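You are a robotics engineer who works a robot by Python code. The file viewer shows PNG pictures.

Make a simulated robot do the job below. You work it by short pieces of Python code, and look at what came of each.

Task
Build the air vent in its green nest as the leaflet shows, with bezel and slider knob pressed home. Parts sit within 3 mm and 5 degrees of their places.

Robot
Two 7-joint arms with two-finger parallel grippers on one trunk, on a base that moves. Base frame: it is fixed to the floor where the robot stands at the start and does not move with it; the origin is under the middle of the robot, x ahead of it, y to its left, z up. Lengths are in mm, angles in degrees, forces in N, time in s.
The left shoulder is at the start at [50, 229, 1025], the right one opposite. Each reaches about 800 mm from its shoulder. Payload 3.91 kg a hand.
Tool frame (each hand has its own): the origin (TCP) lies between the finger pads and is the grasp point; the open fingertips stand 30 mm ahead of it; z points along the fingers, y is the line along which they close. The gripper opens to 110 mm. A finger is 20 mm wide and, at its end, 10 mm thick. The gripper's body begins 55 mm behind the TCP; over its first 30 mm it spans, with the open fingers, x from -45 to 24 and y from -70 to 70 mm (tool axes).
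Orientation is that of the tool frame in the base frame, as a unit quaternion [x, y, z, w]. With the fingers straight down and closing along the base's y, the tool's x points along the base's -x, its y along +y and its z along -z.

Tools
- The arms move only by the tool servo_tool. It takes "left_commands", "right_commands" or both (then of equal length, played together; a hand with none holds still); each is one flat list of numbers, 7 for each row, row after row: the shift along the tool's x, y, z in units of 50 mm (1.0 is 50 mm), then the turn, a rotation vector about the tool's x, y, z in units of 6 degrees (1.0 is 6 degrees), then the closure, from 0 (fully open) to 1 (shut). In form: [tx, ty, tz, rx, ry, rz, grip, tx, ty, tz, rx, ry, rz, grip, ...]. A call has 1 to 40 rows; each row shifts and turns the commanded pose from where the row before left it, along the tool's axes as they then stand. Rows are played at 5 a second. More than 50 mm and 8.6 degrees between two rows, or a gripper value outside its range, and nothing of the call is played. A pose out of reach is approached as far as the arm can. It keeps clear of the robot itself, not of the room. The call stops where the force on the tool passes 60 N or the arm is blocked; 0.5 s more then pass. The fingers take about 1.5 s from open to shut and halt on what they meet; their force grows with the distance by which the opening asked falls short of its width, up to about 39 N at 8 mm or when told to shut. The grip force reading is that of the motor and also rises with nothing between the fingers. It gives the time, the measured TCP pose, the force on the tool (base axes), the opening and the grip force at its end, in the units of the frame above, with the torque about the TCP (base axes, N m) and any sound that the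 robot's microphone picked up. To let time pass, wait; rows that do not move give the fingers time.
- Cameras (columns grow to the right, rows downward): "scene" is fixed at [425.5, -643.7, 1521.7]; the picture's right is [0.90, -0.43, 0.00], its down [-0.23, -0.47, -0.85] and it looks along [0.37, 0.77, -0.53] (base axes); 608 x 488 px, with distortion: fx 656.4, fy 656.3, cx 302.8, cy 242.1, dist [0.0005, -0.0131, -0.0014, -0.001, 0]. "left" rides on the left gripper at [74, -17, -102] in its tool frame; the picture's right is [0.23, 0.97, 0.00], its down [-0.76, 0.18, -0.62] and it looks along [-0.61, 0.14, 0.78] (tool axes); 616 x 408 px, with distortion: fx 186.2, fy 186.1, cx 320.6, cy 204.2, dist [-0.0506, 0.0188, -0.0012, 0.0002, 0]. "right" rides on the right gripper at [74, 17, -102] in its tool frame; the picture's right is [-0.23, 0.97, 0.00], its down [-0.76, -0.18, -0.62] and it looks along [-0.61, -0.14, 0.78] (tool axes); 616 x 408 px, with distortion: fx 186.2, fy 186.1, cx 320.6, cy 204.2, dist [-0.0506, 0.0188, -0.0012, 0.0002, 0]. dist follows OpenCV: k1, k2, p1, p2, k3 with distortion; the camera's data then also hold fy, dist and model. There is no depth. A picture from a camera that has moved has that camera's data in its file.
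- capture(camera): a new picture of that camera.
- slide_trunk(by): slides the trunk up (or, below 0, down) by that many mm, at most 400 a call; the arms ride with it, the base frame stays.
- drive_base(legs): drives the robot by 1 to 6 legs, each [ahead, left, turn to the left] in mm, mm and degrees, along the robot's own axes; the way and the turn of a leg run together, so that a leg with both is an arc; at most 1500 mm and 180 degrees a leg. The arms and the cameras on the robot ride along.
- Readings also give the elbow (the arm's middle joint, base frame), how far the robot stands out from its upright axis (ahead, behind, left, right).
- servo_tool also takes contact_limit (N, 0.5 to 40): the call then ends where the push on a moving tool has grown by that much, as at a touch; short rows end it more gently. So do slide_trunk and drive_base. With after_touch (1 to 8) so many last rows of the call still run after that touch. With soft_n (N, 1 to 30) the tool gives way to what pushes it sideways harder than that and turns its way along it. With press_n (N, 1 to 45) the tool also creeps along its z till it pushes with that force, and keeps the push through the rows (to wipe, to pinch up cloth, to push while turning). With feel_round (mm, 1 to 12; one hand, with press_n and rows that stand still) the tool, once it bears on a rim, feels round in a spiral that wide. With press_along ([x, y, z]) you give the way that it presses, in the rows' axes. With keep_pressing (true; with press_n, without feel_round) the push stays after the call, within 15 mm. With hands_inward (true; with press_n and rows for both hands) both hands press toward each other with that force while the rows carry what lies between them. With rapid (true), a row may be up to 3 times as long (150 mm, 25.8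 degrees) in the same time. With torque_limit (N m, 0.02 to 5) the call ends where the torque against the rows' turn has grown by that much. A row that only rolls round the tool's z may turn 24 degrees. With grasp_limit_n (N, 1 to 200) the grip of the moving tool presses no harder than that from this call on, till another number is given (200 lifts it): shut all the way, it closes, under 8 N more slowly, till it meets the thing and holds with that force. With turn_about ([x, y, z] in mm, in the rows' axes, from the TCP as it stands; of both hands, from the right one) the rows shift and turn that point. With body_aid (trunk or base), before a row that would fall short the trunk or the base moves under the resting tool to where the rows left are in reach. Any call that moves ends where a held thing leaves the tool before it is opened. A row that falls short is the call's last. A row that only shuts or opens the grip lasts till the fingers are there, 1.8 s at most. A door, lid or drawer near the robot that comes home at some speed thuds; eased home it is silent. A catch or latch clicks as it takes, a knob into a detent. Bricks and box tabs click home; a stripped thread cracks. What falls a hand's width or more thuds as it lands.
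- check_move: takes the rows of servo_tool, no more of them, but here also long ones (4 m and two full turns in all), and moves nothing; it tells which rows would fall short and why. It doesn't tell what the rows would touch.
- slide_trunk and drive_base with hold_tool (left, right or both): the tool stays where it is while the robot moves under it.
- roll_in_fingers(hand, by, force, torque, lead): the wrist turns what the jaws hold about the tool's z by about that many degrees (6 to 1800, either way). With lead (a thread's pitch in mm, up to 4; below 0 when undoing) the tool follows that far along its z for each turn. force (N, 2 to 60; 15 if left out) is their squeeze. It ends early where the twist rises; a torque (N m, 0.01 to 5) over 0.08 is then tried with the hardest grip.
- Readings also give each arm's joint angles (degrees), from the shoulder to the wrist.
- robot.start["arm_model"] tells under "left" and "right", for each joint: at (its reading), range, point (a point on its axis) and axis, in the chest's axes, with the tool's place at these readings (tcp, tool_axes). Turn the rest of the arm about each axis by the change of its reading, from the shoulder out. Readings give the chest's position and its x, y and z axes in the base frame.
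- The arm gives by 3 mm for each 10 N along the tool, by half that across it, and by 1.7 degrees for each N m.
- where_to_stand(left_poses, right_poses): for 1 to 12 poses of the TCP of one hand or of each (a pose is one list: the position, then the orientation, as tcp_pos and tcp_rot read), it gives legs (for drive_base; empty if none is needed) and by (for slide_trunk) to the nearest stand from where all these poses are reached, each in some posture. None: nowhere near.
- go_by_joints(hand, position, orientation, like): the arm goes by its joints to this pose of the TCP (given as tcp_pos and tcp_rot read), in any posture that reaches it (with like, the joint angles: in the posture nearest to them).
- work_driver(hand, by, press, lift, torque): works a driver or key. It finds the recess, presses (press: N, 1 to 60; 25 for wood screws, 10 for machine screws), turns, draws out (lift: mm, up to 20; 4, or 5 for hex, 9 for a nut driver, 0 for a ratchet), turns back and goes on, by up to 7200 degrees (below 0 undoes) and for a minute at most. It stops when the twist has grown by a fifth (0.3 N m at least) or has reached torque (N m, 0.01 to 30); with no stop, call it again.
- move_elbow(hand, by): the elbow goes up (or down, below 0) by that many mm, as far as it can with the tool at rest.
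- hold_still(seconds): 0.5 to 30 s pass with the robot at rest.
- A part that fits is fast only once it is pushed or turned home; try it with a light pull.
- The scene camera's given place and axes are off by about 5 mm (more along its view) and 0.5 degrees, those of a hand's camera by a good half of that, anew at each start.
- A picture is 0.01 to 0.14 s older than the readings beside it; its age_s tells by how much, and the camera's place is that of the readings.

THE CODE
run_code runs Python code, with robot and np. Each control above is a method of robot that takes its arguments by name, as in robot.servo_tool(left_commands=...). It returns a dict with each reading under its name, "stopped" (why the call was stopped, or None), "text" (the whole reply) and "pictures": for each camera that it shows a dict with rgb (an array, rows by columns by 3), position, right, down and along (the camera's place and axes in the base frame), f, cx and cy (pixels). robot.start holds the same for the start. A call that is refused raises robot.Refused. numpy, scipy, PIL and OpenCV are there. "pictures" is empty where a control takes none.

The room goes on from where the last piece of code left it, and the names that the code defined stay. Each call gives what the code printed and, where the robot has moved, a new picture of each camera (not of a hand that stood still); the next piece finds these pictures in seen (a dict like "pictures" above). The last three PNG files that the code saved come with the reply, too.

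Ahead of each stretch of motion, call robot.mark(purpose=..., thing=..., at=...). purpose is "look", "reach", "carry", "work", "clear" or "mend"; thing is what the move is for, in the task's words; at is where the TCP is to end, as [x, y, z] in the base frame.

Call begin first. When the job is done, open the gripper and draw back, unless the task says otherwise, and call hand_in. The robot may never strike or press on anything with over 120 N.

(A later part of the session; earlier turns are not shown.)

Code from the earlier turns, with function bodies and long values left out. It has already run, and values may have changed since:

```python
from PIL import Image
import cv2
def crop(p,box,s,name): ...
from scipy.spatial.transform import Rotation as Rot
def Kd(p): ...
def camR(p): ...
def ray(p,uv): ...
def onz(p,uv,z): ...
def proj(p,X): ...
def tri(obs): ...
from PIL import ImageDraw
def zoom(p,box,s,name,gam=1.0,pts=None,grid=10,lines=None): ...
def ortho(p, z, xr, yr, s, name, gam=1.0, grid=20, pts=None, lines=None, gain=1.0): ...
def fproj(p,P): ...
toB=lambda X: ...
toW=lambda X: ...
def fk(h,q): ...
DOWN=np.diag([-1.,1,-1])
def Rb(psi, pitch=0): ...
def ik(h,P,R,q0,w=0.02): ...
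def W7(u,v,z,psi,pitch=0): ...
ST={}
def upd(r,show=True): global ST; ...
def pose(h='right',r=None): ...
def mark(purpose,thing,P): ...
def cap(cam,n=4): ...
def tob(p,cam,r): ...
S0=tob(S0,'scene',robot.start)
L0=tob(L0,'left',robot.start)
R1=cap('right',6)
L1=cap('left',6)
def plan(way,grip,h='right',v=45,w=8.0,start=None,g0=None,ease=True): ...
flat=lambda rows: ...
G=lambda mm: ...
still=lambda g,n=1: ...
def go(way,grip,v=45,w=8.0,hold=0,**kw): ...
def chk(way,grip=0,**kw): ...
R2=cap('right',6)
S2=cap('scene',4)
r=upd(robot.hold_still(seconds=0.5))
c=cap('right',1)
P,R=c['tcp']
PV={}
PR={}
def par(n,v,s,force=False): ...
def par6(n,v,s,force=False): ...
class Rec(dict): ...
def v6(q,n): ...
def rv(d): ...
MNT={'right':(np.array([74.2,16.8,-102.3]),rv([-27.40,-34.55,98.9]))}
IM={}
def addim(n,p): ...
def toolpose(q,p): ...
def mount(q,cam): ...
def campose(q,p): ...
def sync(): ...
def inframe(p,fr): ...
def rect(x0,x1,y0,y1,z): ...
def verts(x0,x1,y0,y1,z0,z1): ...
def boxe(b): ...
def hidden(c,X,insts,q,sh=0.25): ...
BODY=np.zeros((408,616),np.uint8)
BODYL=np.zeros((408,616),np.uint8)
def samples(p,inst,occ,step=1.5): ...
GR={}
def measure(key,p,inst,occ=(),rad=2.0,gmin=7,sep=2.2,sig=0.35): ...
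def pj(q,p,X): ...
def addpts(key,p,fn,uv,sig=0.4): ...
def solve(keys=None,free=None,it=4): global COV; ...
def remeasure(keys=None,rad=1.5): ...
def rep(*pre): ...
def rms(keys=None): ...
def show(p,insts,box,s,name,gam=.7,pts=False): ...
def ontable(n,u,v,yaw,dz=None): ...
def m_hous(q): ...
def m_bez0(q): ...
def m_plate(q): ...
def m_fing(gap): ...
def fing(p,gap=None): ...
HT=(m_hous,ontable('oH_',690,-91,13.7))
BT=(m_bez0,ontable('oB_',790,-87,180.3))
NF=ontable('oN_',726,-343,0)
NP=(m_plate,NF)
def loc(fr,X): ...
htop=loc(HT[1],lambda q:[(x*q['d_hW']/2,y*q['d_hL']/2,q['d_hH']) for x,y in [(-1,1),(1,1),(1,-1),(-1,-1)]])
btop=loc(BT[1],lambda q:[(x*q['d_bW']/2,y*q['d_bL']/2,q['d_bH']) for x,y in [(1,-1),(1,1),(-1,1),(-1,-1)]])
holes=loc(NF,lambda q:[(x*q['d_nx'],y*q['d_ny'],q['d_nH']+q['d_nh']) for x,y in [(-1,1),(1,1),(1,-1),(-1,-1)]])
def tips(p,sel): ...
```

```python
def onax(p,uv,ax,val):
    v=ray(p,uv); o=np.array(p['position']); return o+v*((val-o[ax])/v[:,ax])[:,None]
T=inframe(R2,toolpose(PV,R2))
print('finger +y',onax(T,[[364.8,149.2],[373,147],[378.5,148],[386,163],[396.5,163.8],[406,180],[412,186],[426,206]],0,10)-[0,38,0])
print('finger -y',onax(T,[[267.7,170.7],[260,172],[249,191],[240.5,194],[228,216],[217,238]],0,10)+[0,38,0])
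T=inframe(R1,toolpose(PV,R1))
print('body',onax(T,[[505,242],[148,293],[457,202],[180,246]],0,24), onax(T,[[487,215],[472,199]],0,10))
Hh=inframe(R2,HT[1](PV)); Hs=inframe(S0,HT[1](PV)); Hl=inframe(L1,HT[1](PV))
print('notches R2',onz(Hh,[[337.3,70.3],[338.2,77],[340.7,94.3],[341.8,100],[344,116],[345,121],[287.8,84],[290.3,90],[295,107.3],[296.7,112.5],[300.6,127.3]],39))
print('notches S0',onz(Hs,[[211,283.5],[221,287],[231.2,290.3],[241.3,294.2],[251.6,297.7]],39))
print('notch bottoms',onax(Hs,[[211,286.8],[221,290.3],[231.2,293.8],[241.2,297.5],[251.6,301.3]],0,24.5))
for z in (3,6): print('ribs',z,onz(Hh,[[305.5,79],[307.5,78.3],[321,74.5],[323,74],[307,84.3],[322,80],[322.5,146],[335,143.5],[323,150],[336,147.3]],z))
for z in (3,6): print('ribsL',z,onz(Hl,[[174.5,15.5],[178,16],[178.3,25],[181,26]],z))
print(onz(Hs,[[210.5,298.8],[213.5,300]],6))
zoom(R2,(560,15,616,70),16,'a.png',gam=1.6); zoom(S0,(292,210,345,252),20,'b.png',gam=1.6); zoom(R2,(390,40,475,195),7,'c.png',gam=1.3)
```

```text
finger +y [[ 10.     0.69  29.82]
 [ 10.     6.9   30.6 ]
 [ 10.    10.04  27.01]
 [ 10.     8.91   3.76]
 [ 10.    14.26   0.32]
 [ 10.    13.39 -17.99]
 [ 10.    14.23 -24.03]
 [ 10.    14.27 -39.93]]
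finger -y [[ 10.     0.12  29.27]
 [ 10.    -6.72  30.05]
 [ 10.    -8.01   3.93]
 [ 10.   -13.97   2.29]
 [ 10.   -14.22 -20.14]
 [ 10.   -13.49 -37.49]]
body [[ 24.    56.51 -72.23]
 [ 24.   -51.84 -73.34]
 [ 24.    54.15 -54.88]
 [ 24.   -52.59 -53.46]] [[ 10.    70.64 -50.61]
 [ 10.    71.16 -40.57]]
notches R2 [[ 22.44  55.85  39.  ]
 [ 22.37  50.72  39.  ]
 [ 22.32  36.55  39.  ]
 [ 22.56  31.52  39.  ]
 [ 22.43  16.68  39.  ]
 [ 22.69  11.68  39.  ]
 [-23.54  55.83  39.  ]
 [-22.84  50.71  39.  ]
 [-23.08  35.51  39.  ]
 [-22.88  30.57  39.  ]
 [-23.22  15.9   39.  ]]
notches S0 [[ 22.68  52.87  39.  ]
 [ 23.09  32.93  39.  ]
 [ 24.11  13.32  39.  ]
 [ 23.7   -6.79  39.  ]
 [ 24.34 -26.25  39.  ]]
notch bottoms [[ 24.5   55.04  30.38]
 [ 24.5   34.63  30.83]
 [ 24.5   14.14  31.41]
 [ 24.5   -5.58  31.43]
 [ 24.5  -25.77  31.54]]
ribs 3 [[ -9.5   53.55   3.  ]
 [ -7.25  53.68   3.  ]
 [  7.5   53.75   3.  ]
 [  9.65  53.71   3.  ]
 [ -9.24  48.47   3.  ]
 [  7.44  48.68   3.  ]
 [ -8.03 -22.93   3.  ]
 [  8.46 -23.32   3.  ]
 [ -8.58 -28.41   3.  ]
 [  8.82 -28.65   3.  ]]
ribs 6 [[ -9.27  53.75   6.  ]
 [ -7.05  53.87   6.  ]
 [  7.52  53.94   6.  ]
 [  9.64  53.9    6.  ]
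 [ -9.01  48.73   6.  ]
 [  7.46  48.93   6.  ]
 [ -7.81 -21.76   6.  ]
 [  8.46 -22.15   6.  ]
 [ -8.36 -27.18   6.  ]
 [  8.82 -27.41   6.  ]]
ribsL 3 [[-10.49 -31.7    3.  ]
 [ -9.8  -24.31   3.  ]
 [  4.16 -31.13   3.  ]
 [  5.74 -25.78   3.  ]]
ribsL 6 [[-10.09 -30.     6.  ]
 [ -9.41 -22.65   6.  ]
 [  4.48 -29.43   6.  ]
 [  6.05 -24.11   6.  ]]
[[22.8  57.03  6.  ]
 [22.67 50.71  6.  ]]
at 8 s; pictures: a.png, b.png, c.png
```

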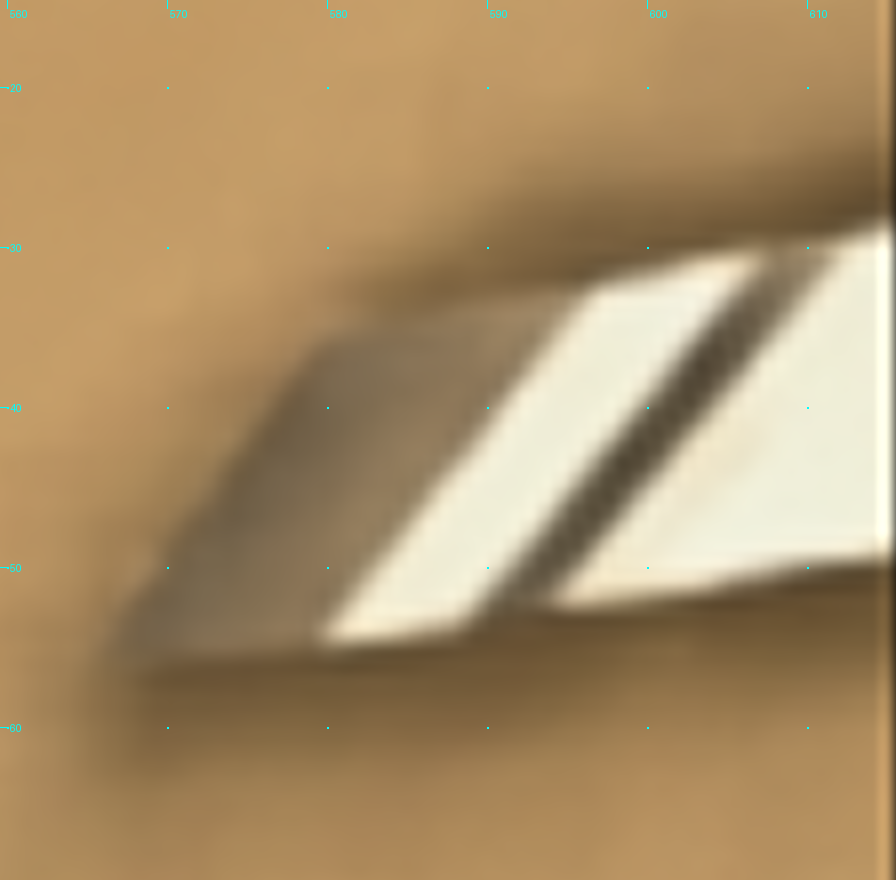

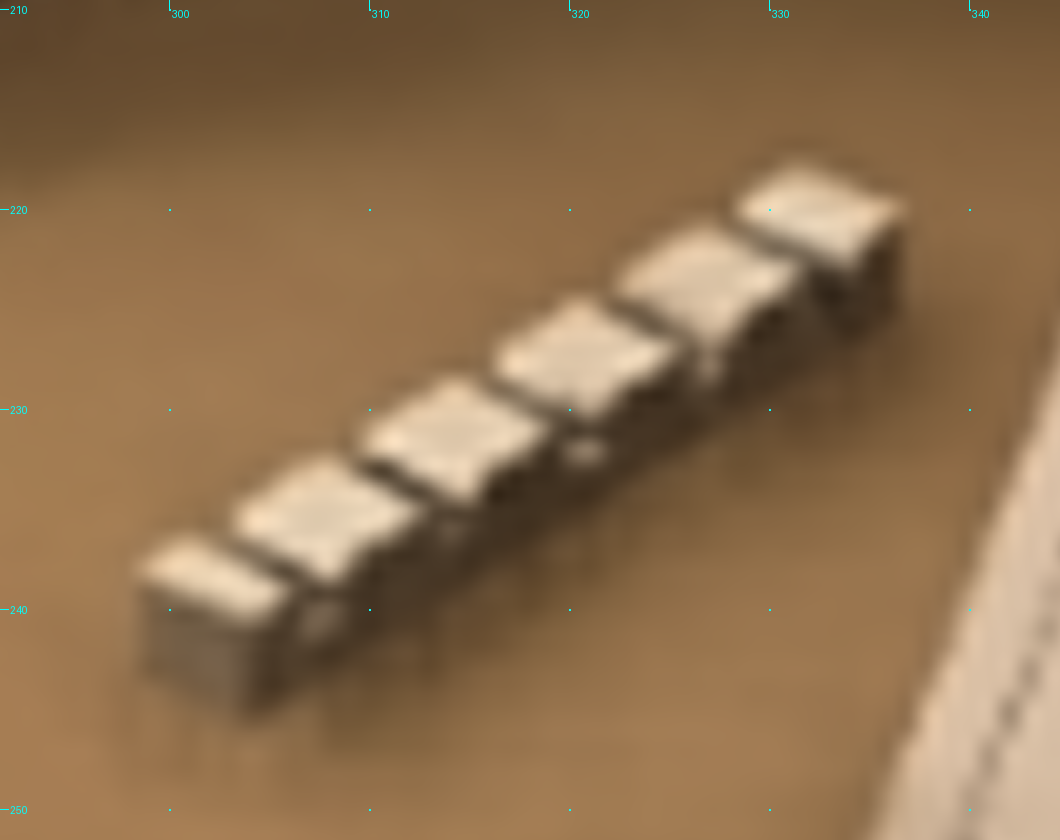

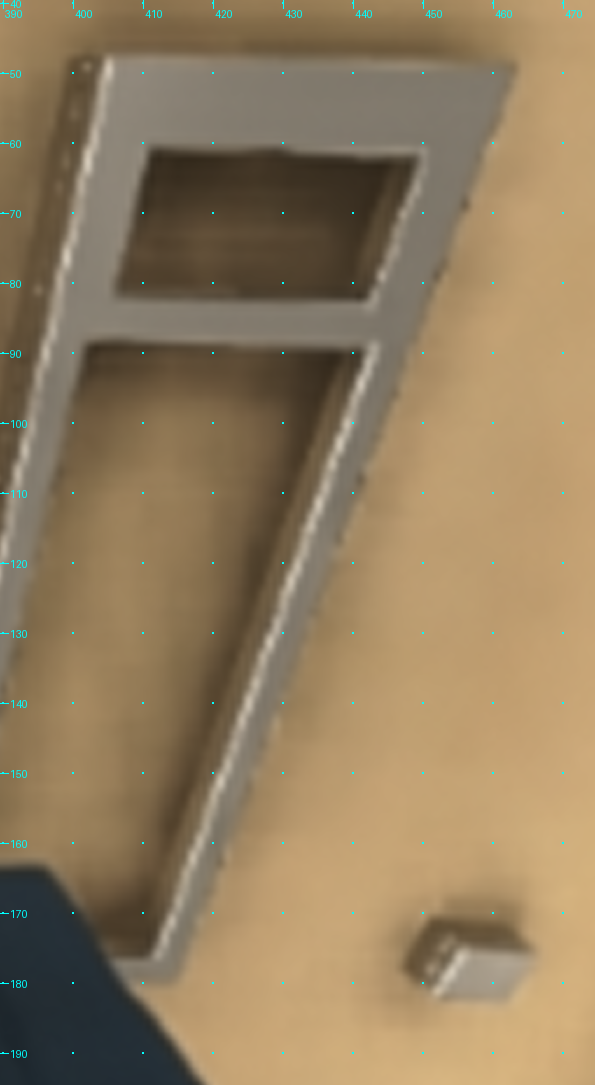

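```python
EST=None
def desc(fr): return np.r_[fr[0],Rot.from_matrix(fr[1]@DOWN.T).as_euler('ZYX',degrees=True)]
def run(rows,**kw):
    global EST
    r=upd(robot.servo_tool(right_commands=flat(rows),**kw))
    if r['stopped'] or any(k in kw for k in ('press_n','soft_n')): EST=pose()
    else:
        P,R=EST
        for x in rows: P=P+R@np.array(x[:3])*50; R=R@rv(np.array(x[3:6])*6.)
        EST=(P,R)
    return r
def go(way,grip,v=45,w=8.0,hold=0,pre=[],post=[],**kw):
    return run(pre+plan(way,grip,v=v,w=w,start=EST)+still(grip,hold)+post,**kw)
EST=toolpose(PV,R2); print(desc(EST))
mark('reach','air vent housing',[697.8,-86.4,897])
go([((697.8,-86.4,945),Rb(-76.3)),((697.8,-86.4,897),Rb(-76.3))],G(70),v=25)
R3=addim('R3',cap('right',4)); sync(); print(desc(toolpose(PV,R3)))
for rad in (3,1.5):
    measure('R3H',R3,HT,[fing(R3)],rad=rad);measure('R3B',R3,BT,[fing(R3),HT],rad=rad);measure('R3F',R3,fing(R3),[HT],rad=1.5); solve()
rms(['R3H','R3B','R3F']);print(desc(toolpose(PV,R3)));rep('c_right','zt','oH_','d_h','n_R3_')
show(R3,[HT,BT,fing(R3)],(170,0,616,260),3.3,'a.png')
```

```text
[689.12 -90.53 986.74 -76.21   0.03   0.04]
t 9.6 stop None | P [697.12 -85.9  896.7 ] psi,tilt [-76.25   0.05  -0.15] | F [ 0.3  -0.64 -0.3 ] M [-0.03 -0.01  0.01] gap 70.0 gf 0.0
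    {"right joints allow a turn about the tool's z of": [180.0, -170.0]}
[698.33 -86.01 896.73 -76.23  -0.01  -0.04]
{'R3H': (441, 0.16), 'R3B': (283, 0.23), 'R3F': (76, 0.11)}
[698.45 -86.48 897.05 -76.21  -0.05  -0.04]
c_right {'0': ((-3.79), (0.44)), '1': ((1.38), (0.36)), '2': ((0.15), (0.77)), '3': ((-0.39), (0.09)), '4': ((0.43), (0.13)), '5': ((0.12), (0.12))}
zt {'': ((849.4), (0.96))}
oH_ {'u': ((697.67), (0.45)), 'v': ((-85.91), (0.53)), 'a': ((13.67), (0.16))}
d_h {'W': ((49.06), (0.17)), 'L': ((138.41), (0.34)), 'H': ((39.15), (0.27)), 't': ((2.8), (0.05)), 'd': ((-41.16), (0.23))}
n_R3_ {'0': ((0.07), (0.43)), '1': ((-0.4), (0.42)), '2': ((0.27), (0.47)), '3': ((-0.04), (0.08)), '4': ((-0.01), (0.08)), '5': ((0.02), (0.07))}
at 10 s; pictures: scene, right, a.png
```

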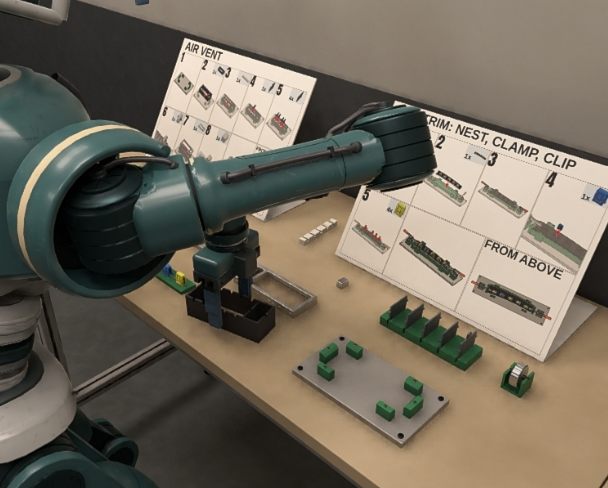

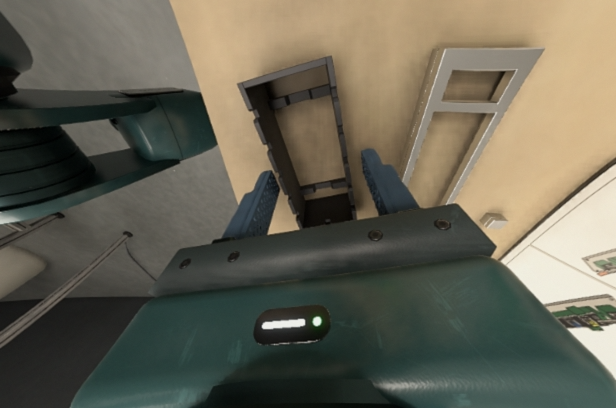

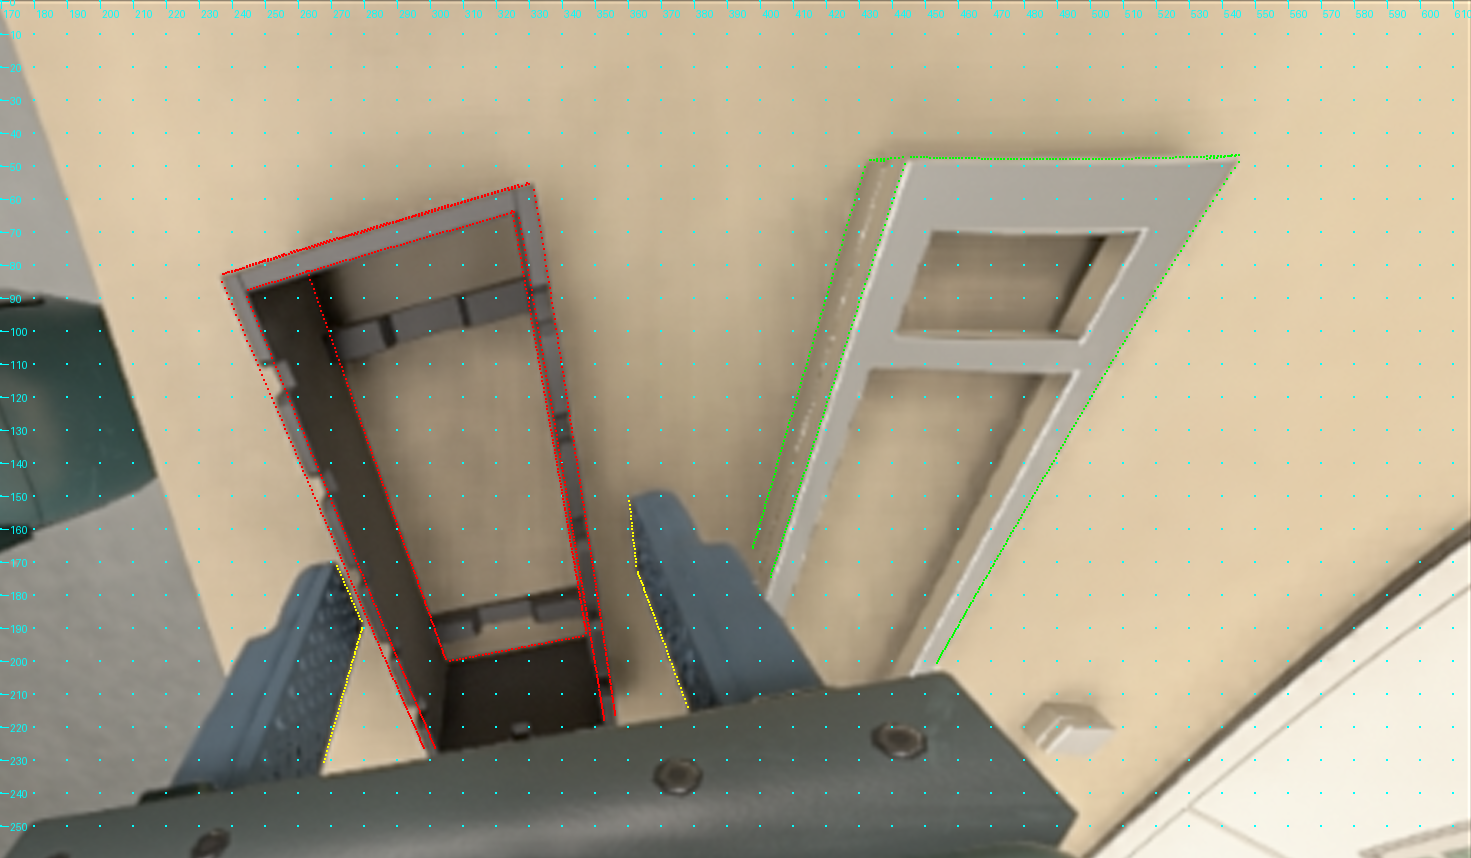

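```python
EST=toolpose(PV,R3)
run(still(1.0),grasp_limit_n=20)
assert 44<ST['right_finger_gap']<51
mark('carry','air vent housing',[733,-342,935])
go([((698.4,-87,925),Rb(-76.3)),((703,-120,955),Rb(-78)),((730,-315,955),Rb(-89)),((733,-342,935),Rb(-90.1))],1.0,v=35)
R4=addim('R4',cap('right',4)); S4=addim('S4',cap('scene',4)); sync(); print(desc(toolpose(PV,R4)))
zoom(R4,(190,20,450,250),5,'a.png',gam=.8)
```

```text
t 10.9 stop None | P [697.37 -85.78 897.4 ] psi,tilt [-76.41   0.05  -0.16] | F [-0.88 -0.95 -0.1 ] M [0.02 0.02 0.01] gap 49.6 gf 18.1
    {'left_mean force': [-0.04, -0.04, -0.19], 'right_mean force': [-0.04, 0.11, -0.09], "right joints allow a turn about the tool's z of": [180.0, -170.0]}
t 13.4 stop None | P [ 731.87 -343.01  933.  ] psi,tilt [-90.09  -0.22   0.29] | F [ 0.46 -0.49  0.6 ] M [-0.02 -0.   -0.01] gap 49.6 gf 17.8
    {"right joints allow a turn about the tool's z of": [220.0, -120.0]}
[ 730.84 -343.92  933.7   -89.95   -0.12    0.2 ]
at 13 s; pictures: scene, right, a.png
```

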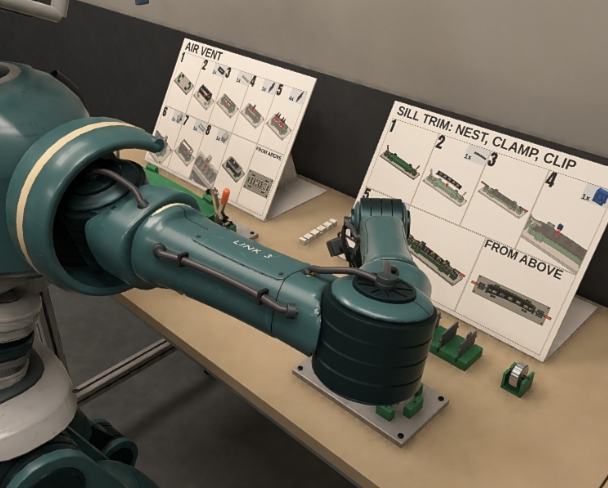

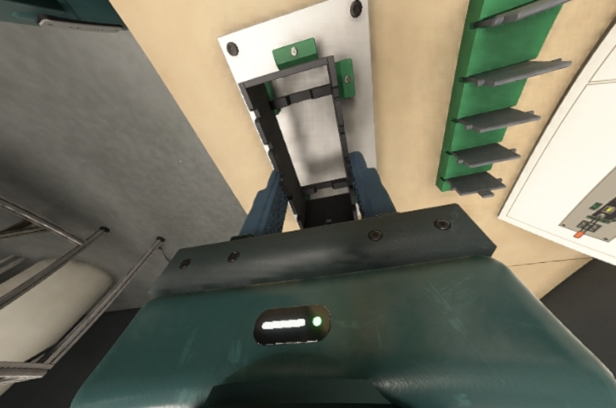

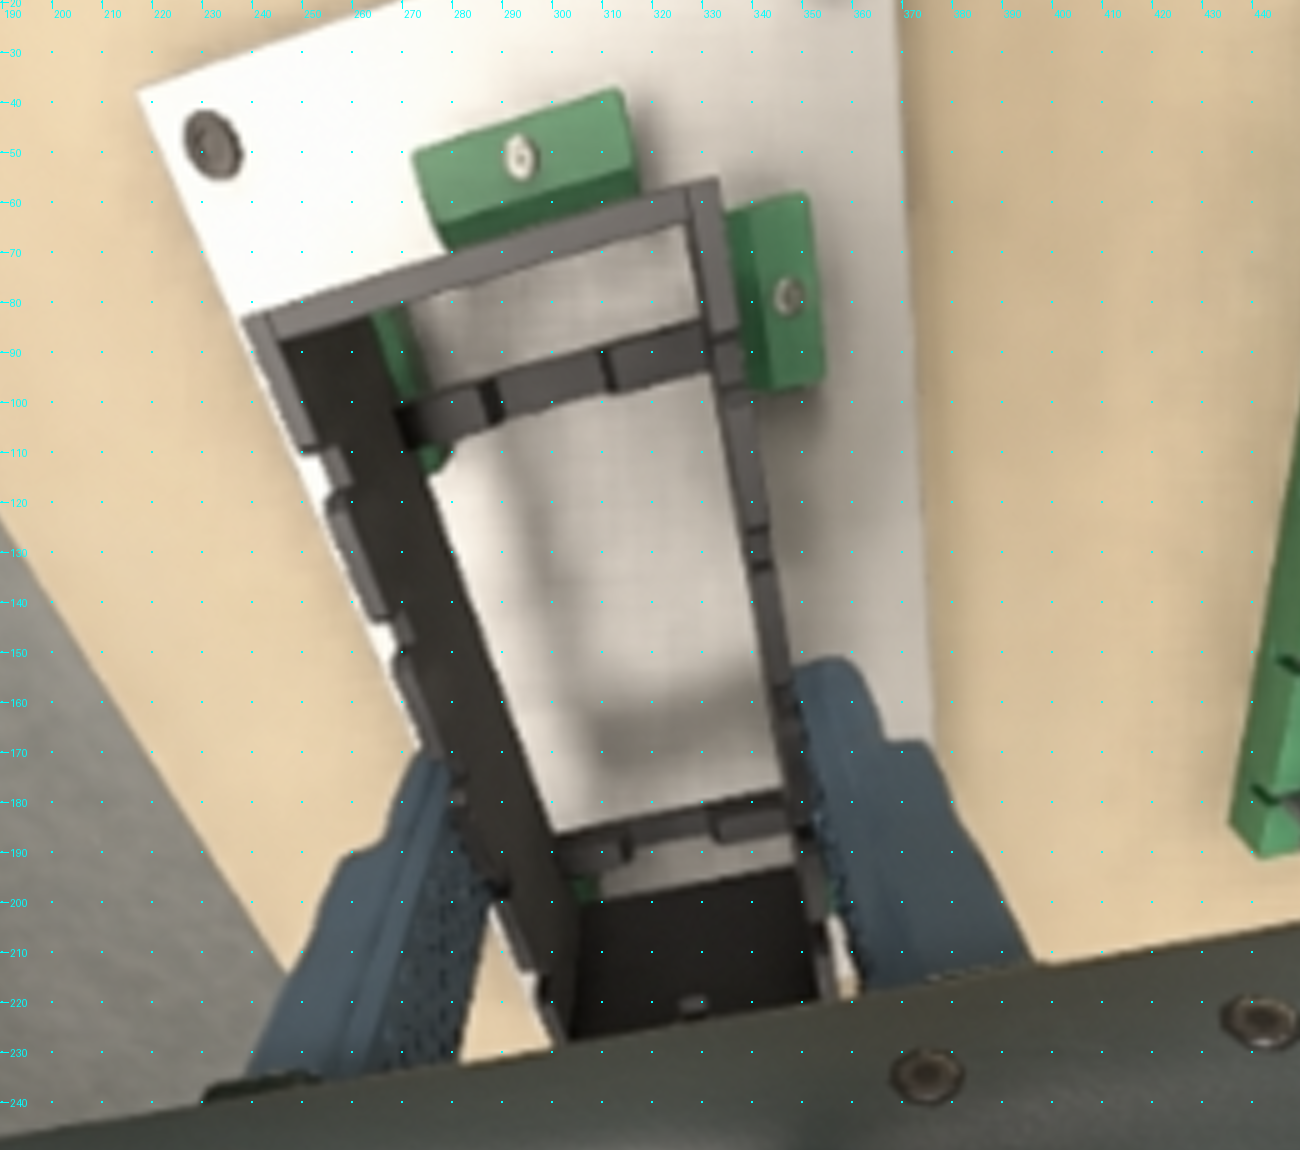

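```python
def held(n,p,fr_world,p0,s=(1,1,.5,.5,.5,.5)):
    Pt,Rt=toolpose(PV,p0); P,R=fr_world; t0=Rt.T@(P-Pt); Ro=Rt.T@R; par6(n,[0]*6,s,True)
    def rel(q): e=v6(q,n); return t0+e[:3],rv(e[3:])@Ro
    return rel
def heldfr(rel,p):
    def fr(q): Pt,Rt=toolpose(q,p); t,R=rel(q); return Pt+Rt@t,Rt@R
    return fr
def toolfor(rel,fr):
    t,Ro=rel(PV); R=fr[1]@Ro.T; return fr[0]-R@t,R
def relpose(a,b): return np.r_[a[1].T@(b[0]-a[0]),np.degrees(Rot.from_matrix(a[1].T@b[1]).as_rotvec())]
gH=held('gH_',R4,HT[1](PV),R3); H4=(m_hous,heldfr(gH,R4))
for n,v,s in [('kx',25,1),('kt',12,1),('ky',69.5,1),('kh',17,2),('ky0',41,3),('ky1',65,3),('ke',15,2),('kc',4,1.5),('kcz',4,1.5)]: par('d_'+n,v,s)
def m_nest(q):
    E,B=m_plate(q); z=q['d_nH']; h=z+q['d_kh']; t=q['d_kt']; c=q['d_kc'];cz=q['d_kcz']
    def blk(f,a,b0,b1):
        pr=[(a,z),(a,h-cz),(a+c,h),(a+t,h),(a+t,z)]
        for i,(x,zz) in enumerate(pr):
            E.append((f(x,b0,zz),f(x,b1,zz))); x2,z2=pr[(i+1)%5]
            for b in (b0,b1): E.append((f(x,b,zz),f(x2,b,z2)))
        for (x0,zz) in ((a,h-cz),(a+c/2,h-cz/2),(a+c,h)):
            A=np.sort(np.array([f(x0,b0,z),f(a+t,b1,zz)]),0); B.append(tuple(A.T.ravel()))
    for s in (-1,1):
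        for r in (-1,1): blk(lambda a,b,z:(s*a,r*b,z),q['d_kx'],q['d_ky0'],q['d_ky1'])
        blk(lambda a,b,z:(b,s*a,z),q['d_ky'],-q['d_ke'],q['d_ke'])
    return E,B
NE=(m_nest,NF)
for rad in (3,2,1.5,1.2):
    measure('R4H',R4,H4,[fing(R4)],rad=rad);measure('R4N',R4,NE,[fing(R4),H4],rad=rad);measure('S0N',S0,NE,rad=min(rad,2));measure('R1N',R1,NE,rad=1.2); solve(it=3)
rms(['R4H','R4N','S0N']);print(desc(toolpose(PV,R4)));rep('c_right','zt','oN_','d_h','d_k','d_n','n_R4_','gH_')
print(relpose(NF(PV),H4[1](PV)))
show(R4,[H4,NE,fing(R4)],(190,0,450,250),5,'a.png');show(S0,[NE],(280,325,460,455),7,'b.png');zoom(R4,(425,0,585,205),6.5,'c.png',gam=.7)
```

```text
{'R4H': (409, 0.18), 'R4N': (271, 0.25), 'S0N': (619, 0.18)}
[ 730.58 -344.09  933.95  -89.94   -0.07    0.13]
c_right {'0': ((-3.86), (0.37)), '1': ((1.44), (0.27)), '2': ((0.24), (0.5)), '3': ((-0.39), (0.08)), '4': ((0.4), (0.1)), '5': ((0.06), (0.09))}
zt {'': ((849.03), (0.59))}
oN_ {'u': ((733.08), (0.49)), 'v': ((-342.47), (0.57)), 'a': ((-0.13), (0.12))}
d_h {'W': ((49.17), (0.14)), 'L': ((138.47), (0.28)), 'H': ((39.16), (0.23)), 't': ((2.81), (0.04)), 'd': ((-41.33), (0.2))}
d_k {'x': ((25.43), (0.08)), 't': ((11.54), (0.08)), 'y': ((70.35), (0.15)), 'h': ((17.19), (0.14)), 'y0': ((42.13), (0.12)), 'y1': ((65.21), (0.15)), 'e': ((14.71), (0.06)), 'c': ((3.37), (0.11)), 'cz': ((3.81), (0.17))}
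d_n {'W': ((107.55), (0.26)), 'L': ((198.32), (0.41)), 'H': ((9.89), (0.19)), 'h': ((0.9), (0.24)), 'x': ((45.67), (0.18)), 'y': ((90.41), (0.23))}
n_R4_ {'0': ((-0.13), (0.49)), '1': ((-0.28), (0.47)), '2': ((0.31), (0.41)), '3': ((0.06), (0.08)), '4': ((0.07), (0.08)), '5': ((0.0), (0.08))}
gH_ {'0': ((-0.15), (0.31)), '1': ((0.5), (0.15)), '2': ((-0.04), (0.42)), '3': ((0.22), (0.15)), '4': ((0.16), (0.16)), '5': ((0.04), (0.13))}
[-2.47 -1.04 37.32  0.15  0.05  0.03]
at 13 s; pictures: a.png, b.png, c.png
```

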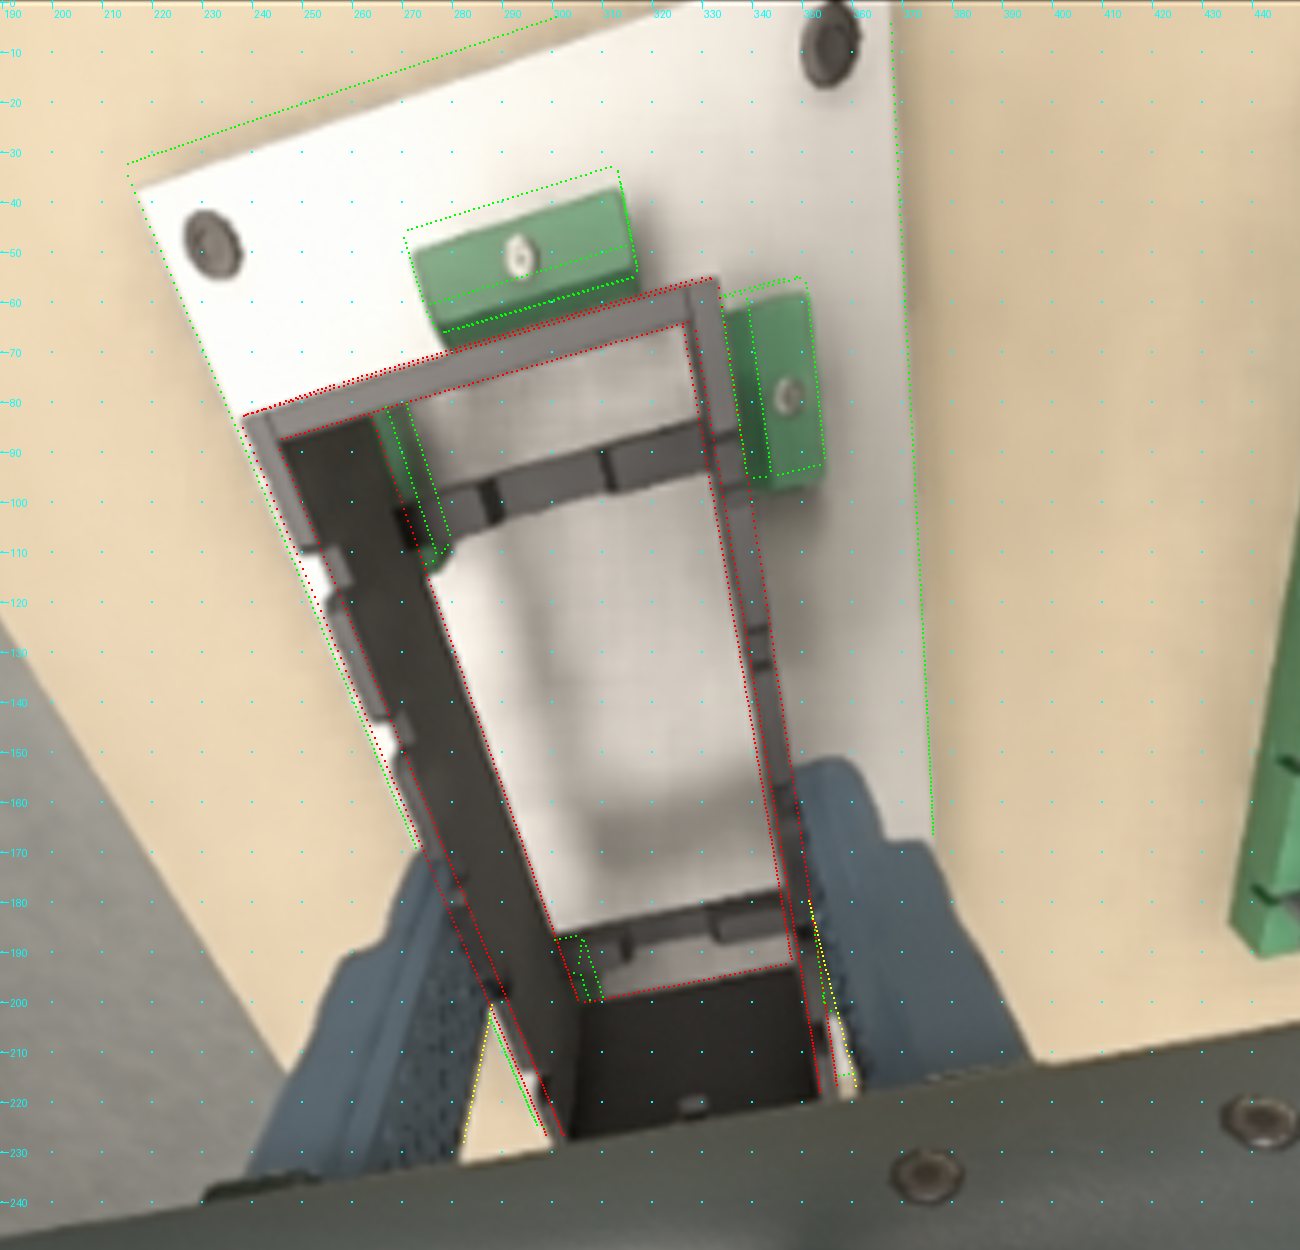

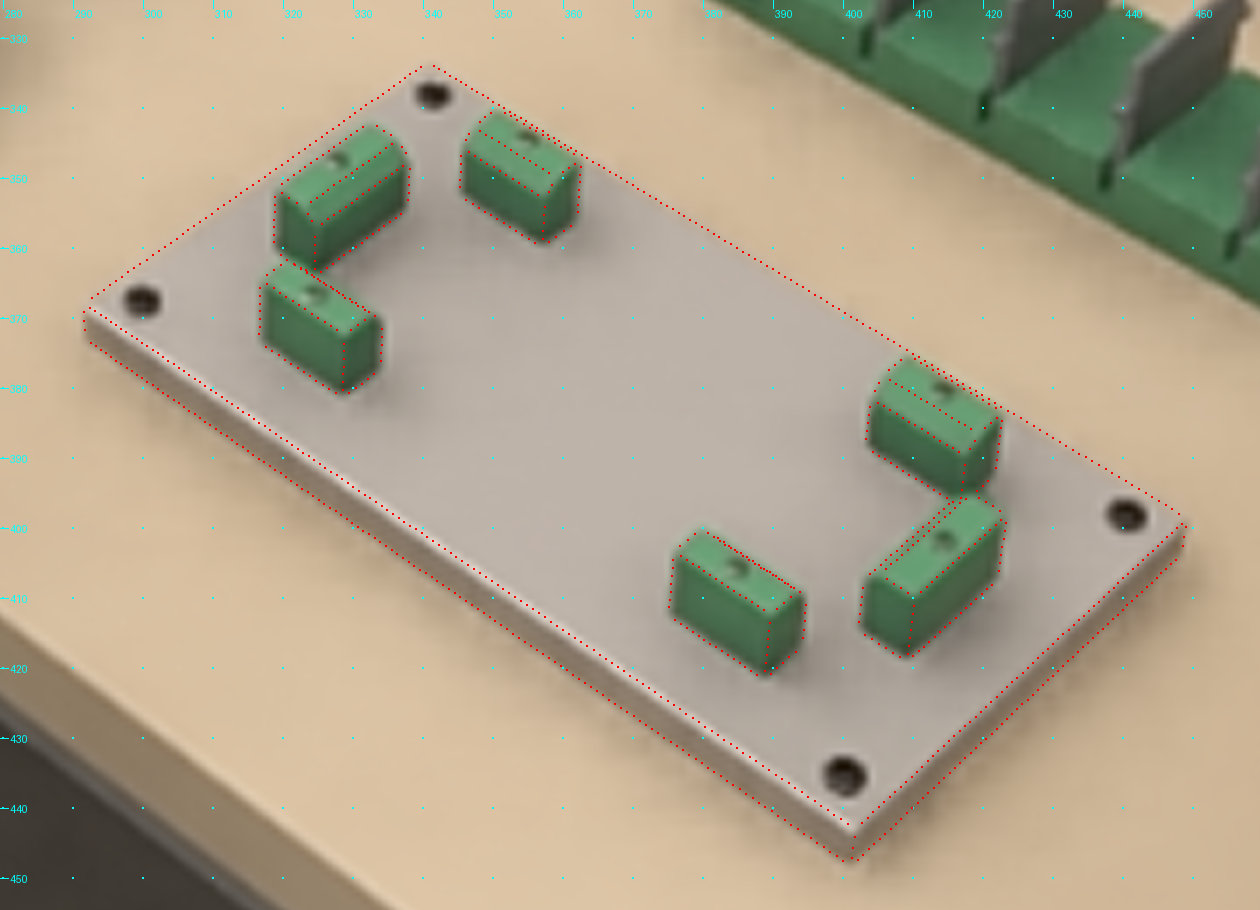

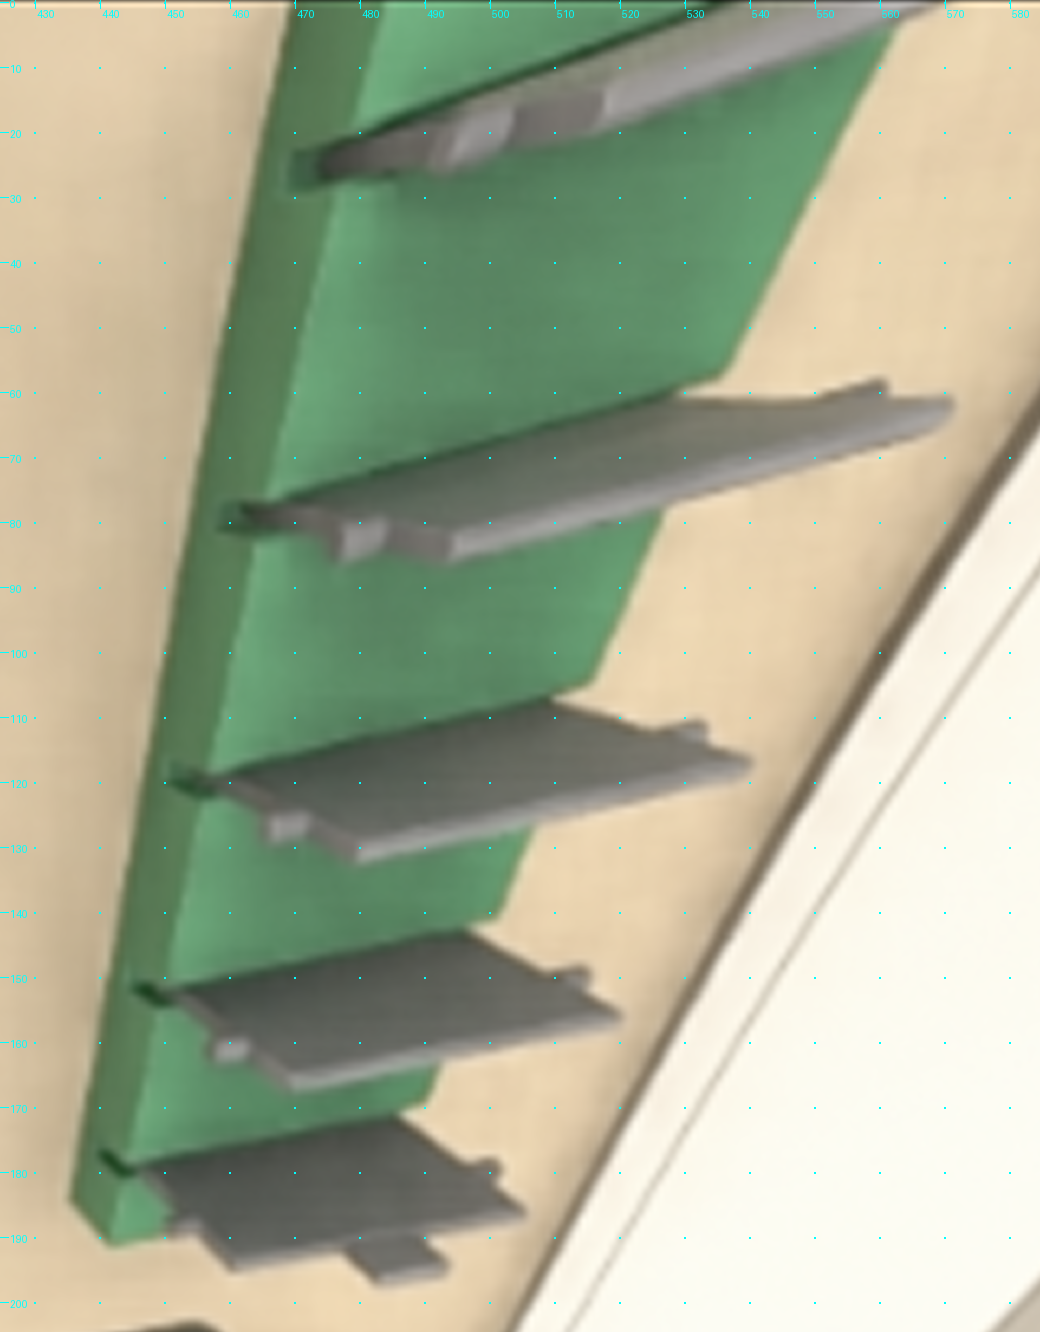

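```python
for n in PR:
    if n.startswith('n_') and n[-1] in '012': PR[n]=(0,0.9)
def addim(n,p):
    IM[n]=p;p['name']=n
    if p['cam']!='scene': par6('n_'+n+'_',[0]*6,[.9]*3+[.1]*3)
    sync(); return p
GR.pop('R4N'); addpts('R4holes',R4,lambda q:holes(q)[:2],[(232.2,48.5),(355.6,8)],.25); GR['R4holes']['rob']=5
addpts('R4c',R4,loc(NF,lambda q:[(-q['d_nW']/2,q['d_nL']/2,q['d_nH'])]),[(216.5,38)],.25); GR['R4c']['rob']=5
solve()
for rad in (2,1.5,1.2):
    measure('R4N',R4,NE,[fing(R4),H4],rad=rad); remeasure(rad=rad if rad<2 else 1.5); solve(it=3)
GR.pop('R4c')
rms();print(desc(toolpose(PV,R4)));rep('c_right','c_scene','zt','oN_','d_h','d_k','d_n','n_R1','n_R2','n_R3','n_R4_','gH_')
print(relpose(NF(PV),H4[1](PV)))
show(R4,[H4,NE,fing(R4)],(190,0,450,250),4,'a.png')
```

```text
{'S0holes': (8, 0.08), 'R1holes': (8, 0.05), 'R2tips': (8, 0.2), 'S2tips': (6, 0.22), 'S0H': (98, 0.1), 'S0B': (168, 0.21), 'S0N': (595, 0.17), 'R1H': (51, 0.26), 'R1B': (70, 0.16), 'R1N': (212, 0.11), 'R2H': (464, 0.15), 'R2B': (236, 0.15), 'R2N': (38, 0.16), 'L1H': (34, 0.14), 'L1B': (71, 0.38), 'L1N': (147, 0.14), 'R3H': (437, 0.17), 'R3B': (280, 0.16), 'R3F': (75, 0.1), 'R4H': (410, 0.17), 'R4holes': (4, 0.1), 'R4N': (408, 0.16)}
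[ 730.75 -343.04  934.57  -90.     -0.06    0.2 ]
c_right {'0': ((-3.63), (0.38)), '1': ((1.45), (0.29)), '2': ((0.05), (0.52)), '3': ((-0.45), (0.08)), '4': ((0.41), (0.1)), '5': ((0.06), (0.1))}
c_scene {'0': ((-0.23), (2.2)), '1': ((1.79), (1.6)), '2': ((4.28), (2.16)), '3': ((-0.26), (0.08)), '4': ((0.29), (0.12)), '5': ((-0.01), (0.09))}
zt {'': ((848.61), (0.71))}
oN_ {'u': ((733.46), (0.63)), 'v': ((-343.44), (0.71)), 'a': ((-0.05), (0.13))}
d_h {'W': ((49.25), (0.16)), 'L': ((138.7), (0.33)), 'H': ((39.24), (0.24)), 't': ((2.82), (0.04)), 'd': ((-41.53), (0.21))}
d_k {'x': ((25.58), (0.08)), 't': ((11.56), (0.08)), 'y': ((70.43), (0.17)), 'h': ((17.3), (0.14)), 'y0': ((42.18), (0.12)), 'y1': ((65.33), (0.16)), 'e': ((14.82), (0.06)), 'c': ((3.18), (0.09)), 'cz': ((3.96), (0.17))}
d_n {'W': ((108.09), (0.29)), 'L': ((197.62), (0.45)), 'H': ((9.94), (0.19)), 'h': ((0.95), (0.23)), 'x': ((45.77), (0.15)), 'y': ((90.67), (0.22))}
n_R1 {'_0': ((-0.87), (0.73)), '_1': ((-0.23), (0.68)), '_2': ((-0.87), (0.7)), '_3': ((0.01), (0.07)), '_4': ((0.05), (0.08)), '_5': ((-0.02), (0.06))}
n_R2 {'_0': ((0.61), (0.56)), '_1': ((-0.35), (0.53)), '_2': ((-0.42), (0.51)), '_3': ((-0.12), (0.08)), '_4': ((-0.01), (0.08)), '_5': ((0.12), (0.06))}
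n_R3 {'_0': ((0.22), (0.53)), '_1': ((-1.28), (0.51)), '_2': ((-0.16), (0.55)), '_3': ((-0.04), (0.08)), '_4': ((0.01), (0.08)), '_5': ((-0.01), (0.06))}
n_R4_ {'0': ((-0.01), (0.64)), '1': ((0.75), (0.63)), '2': ((0.95), (0.54)), '3': ((0.06), (0.08)), '4': ((0.01), (0.08)), '5': ((-0.05), (0.07))}
gH_ {'0': ((-0.14), (0.31)), '1': ((0.48), (0.15)), '2': ((-0.04), (0.42)), '3': ((0.23), (0.15)), '4': ((0.18), (0.16)), '5': ((0.04), (0.14))}
[-2.65  1.   38.36  0.17 -0.01 -0.11]
at 13 s; pictures: a.png
```

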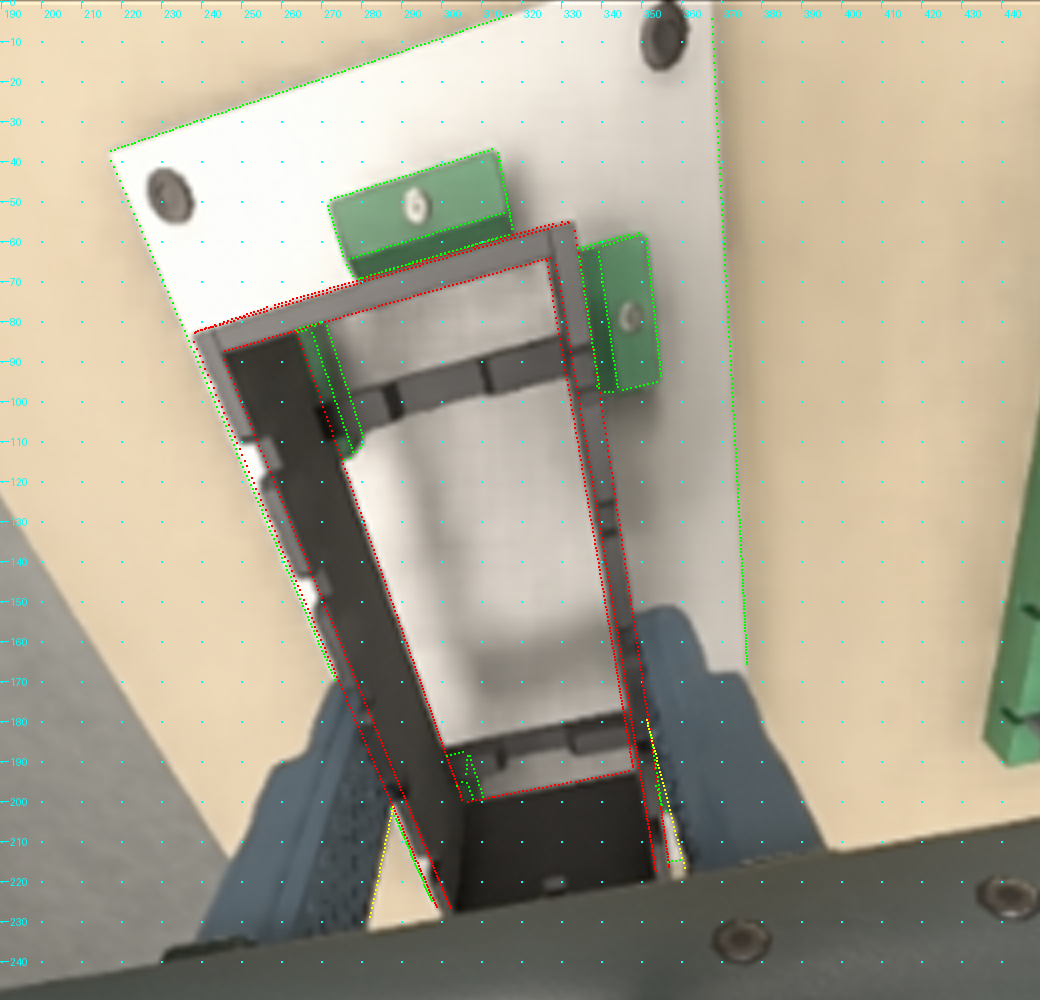

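```python
def up(fr,dz,dx=0,dy=0): return (fr[0]+fr[1]@np.array([dx,dy,dz]),fr[1])
def upz(fr,dz,du=0,dv=0): return (fr[0]+np.array([du,dv,dz]),fr[1])
EST=toolpose(PV,R4); goal=toolfor(gH,up(NF(PV),PV['d_nH'])); print(desc(goal))
mark('carry','air vent housing',goal[0])
r=go([upz(goal,21),upz(goal,-1.5)],1.0,v=4,contact_limit=5)
R5=addim('R5',cap('right',4)); H5=(m_hous,heldfr(gH,R5)); print(desc(toolpose(PV,R5)))
def locate(p,items,rads=(3,2,1.2),free=()):
    for rad in rads:
        for k,i,occ in items: measure(p['name']+k,p,i,occ,rad=rad)
        solve([p['name']+k for k,_,_ in items],free=['n_'+p['name']+'_']+list(free),it=3)
    rms([p['name']+k for k,_,_ in items]); 
    if p['cam']!='scene': print('tool',desc(toolpose(PV,p)),'noise',v6(PV,'n_'+p['name']+'_'))
locate(R5,[('N',NE,[fing(R5),H5]),('H',H5,[fing(R5)])])
print(relpose(NF(PV),H5[1](PV)))
show(R5,[H5,NE,fing(R5)],(190,0,450,250),4,'a.png')
```

```text
[ 733.41 -343.9   906.16  -89.88   -0.23    0.19]
t 15.1 stop stopped in row 6 (right hand): the force on the tool changed by as much as was asked; the commanded pose now lies on the row's line, as far along as the tool got | P [ 733.51 -342.34  920.3 ] psi,tilt [-90.09  -0.12   0.23] | F [-1.32 -0.69  0.1 ] M [-0.03  0.02 -0.03] gap 49.6 gf 18.3
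    {"right joints allow a turn about the tool's z of": [220.0, -120.0], 'stopped in row 6 (right hand)': "the force on the tool changed by as much as was asked; the commanded pose now lies on the row's line, as far along as the tool got"}
[ 734.18 -344.8   919.71  -89.89   -0.17    0.04]
{'R5N': (301, 0.2), 'R5H': (409, 0.13)}
tool [ 733.88 -346.19  920.93  -89.98   -0.3     0.04] noise [-0.18 -1.18  1.05 -0.13 -0.   -0.1 ]
[ 0.35 -2.35 24.72 -0.07  0.14 -0.1 ]
at 15 s; pictures: scene, right, a.png
```

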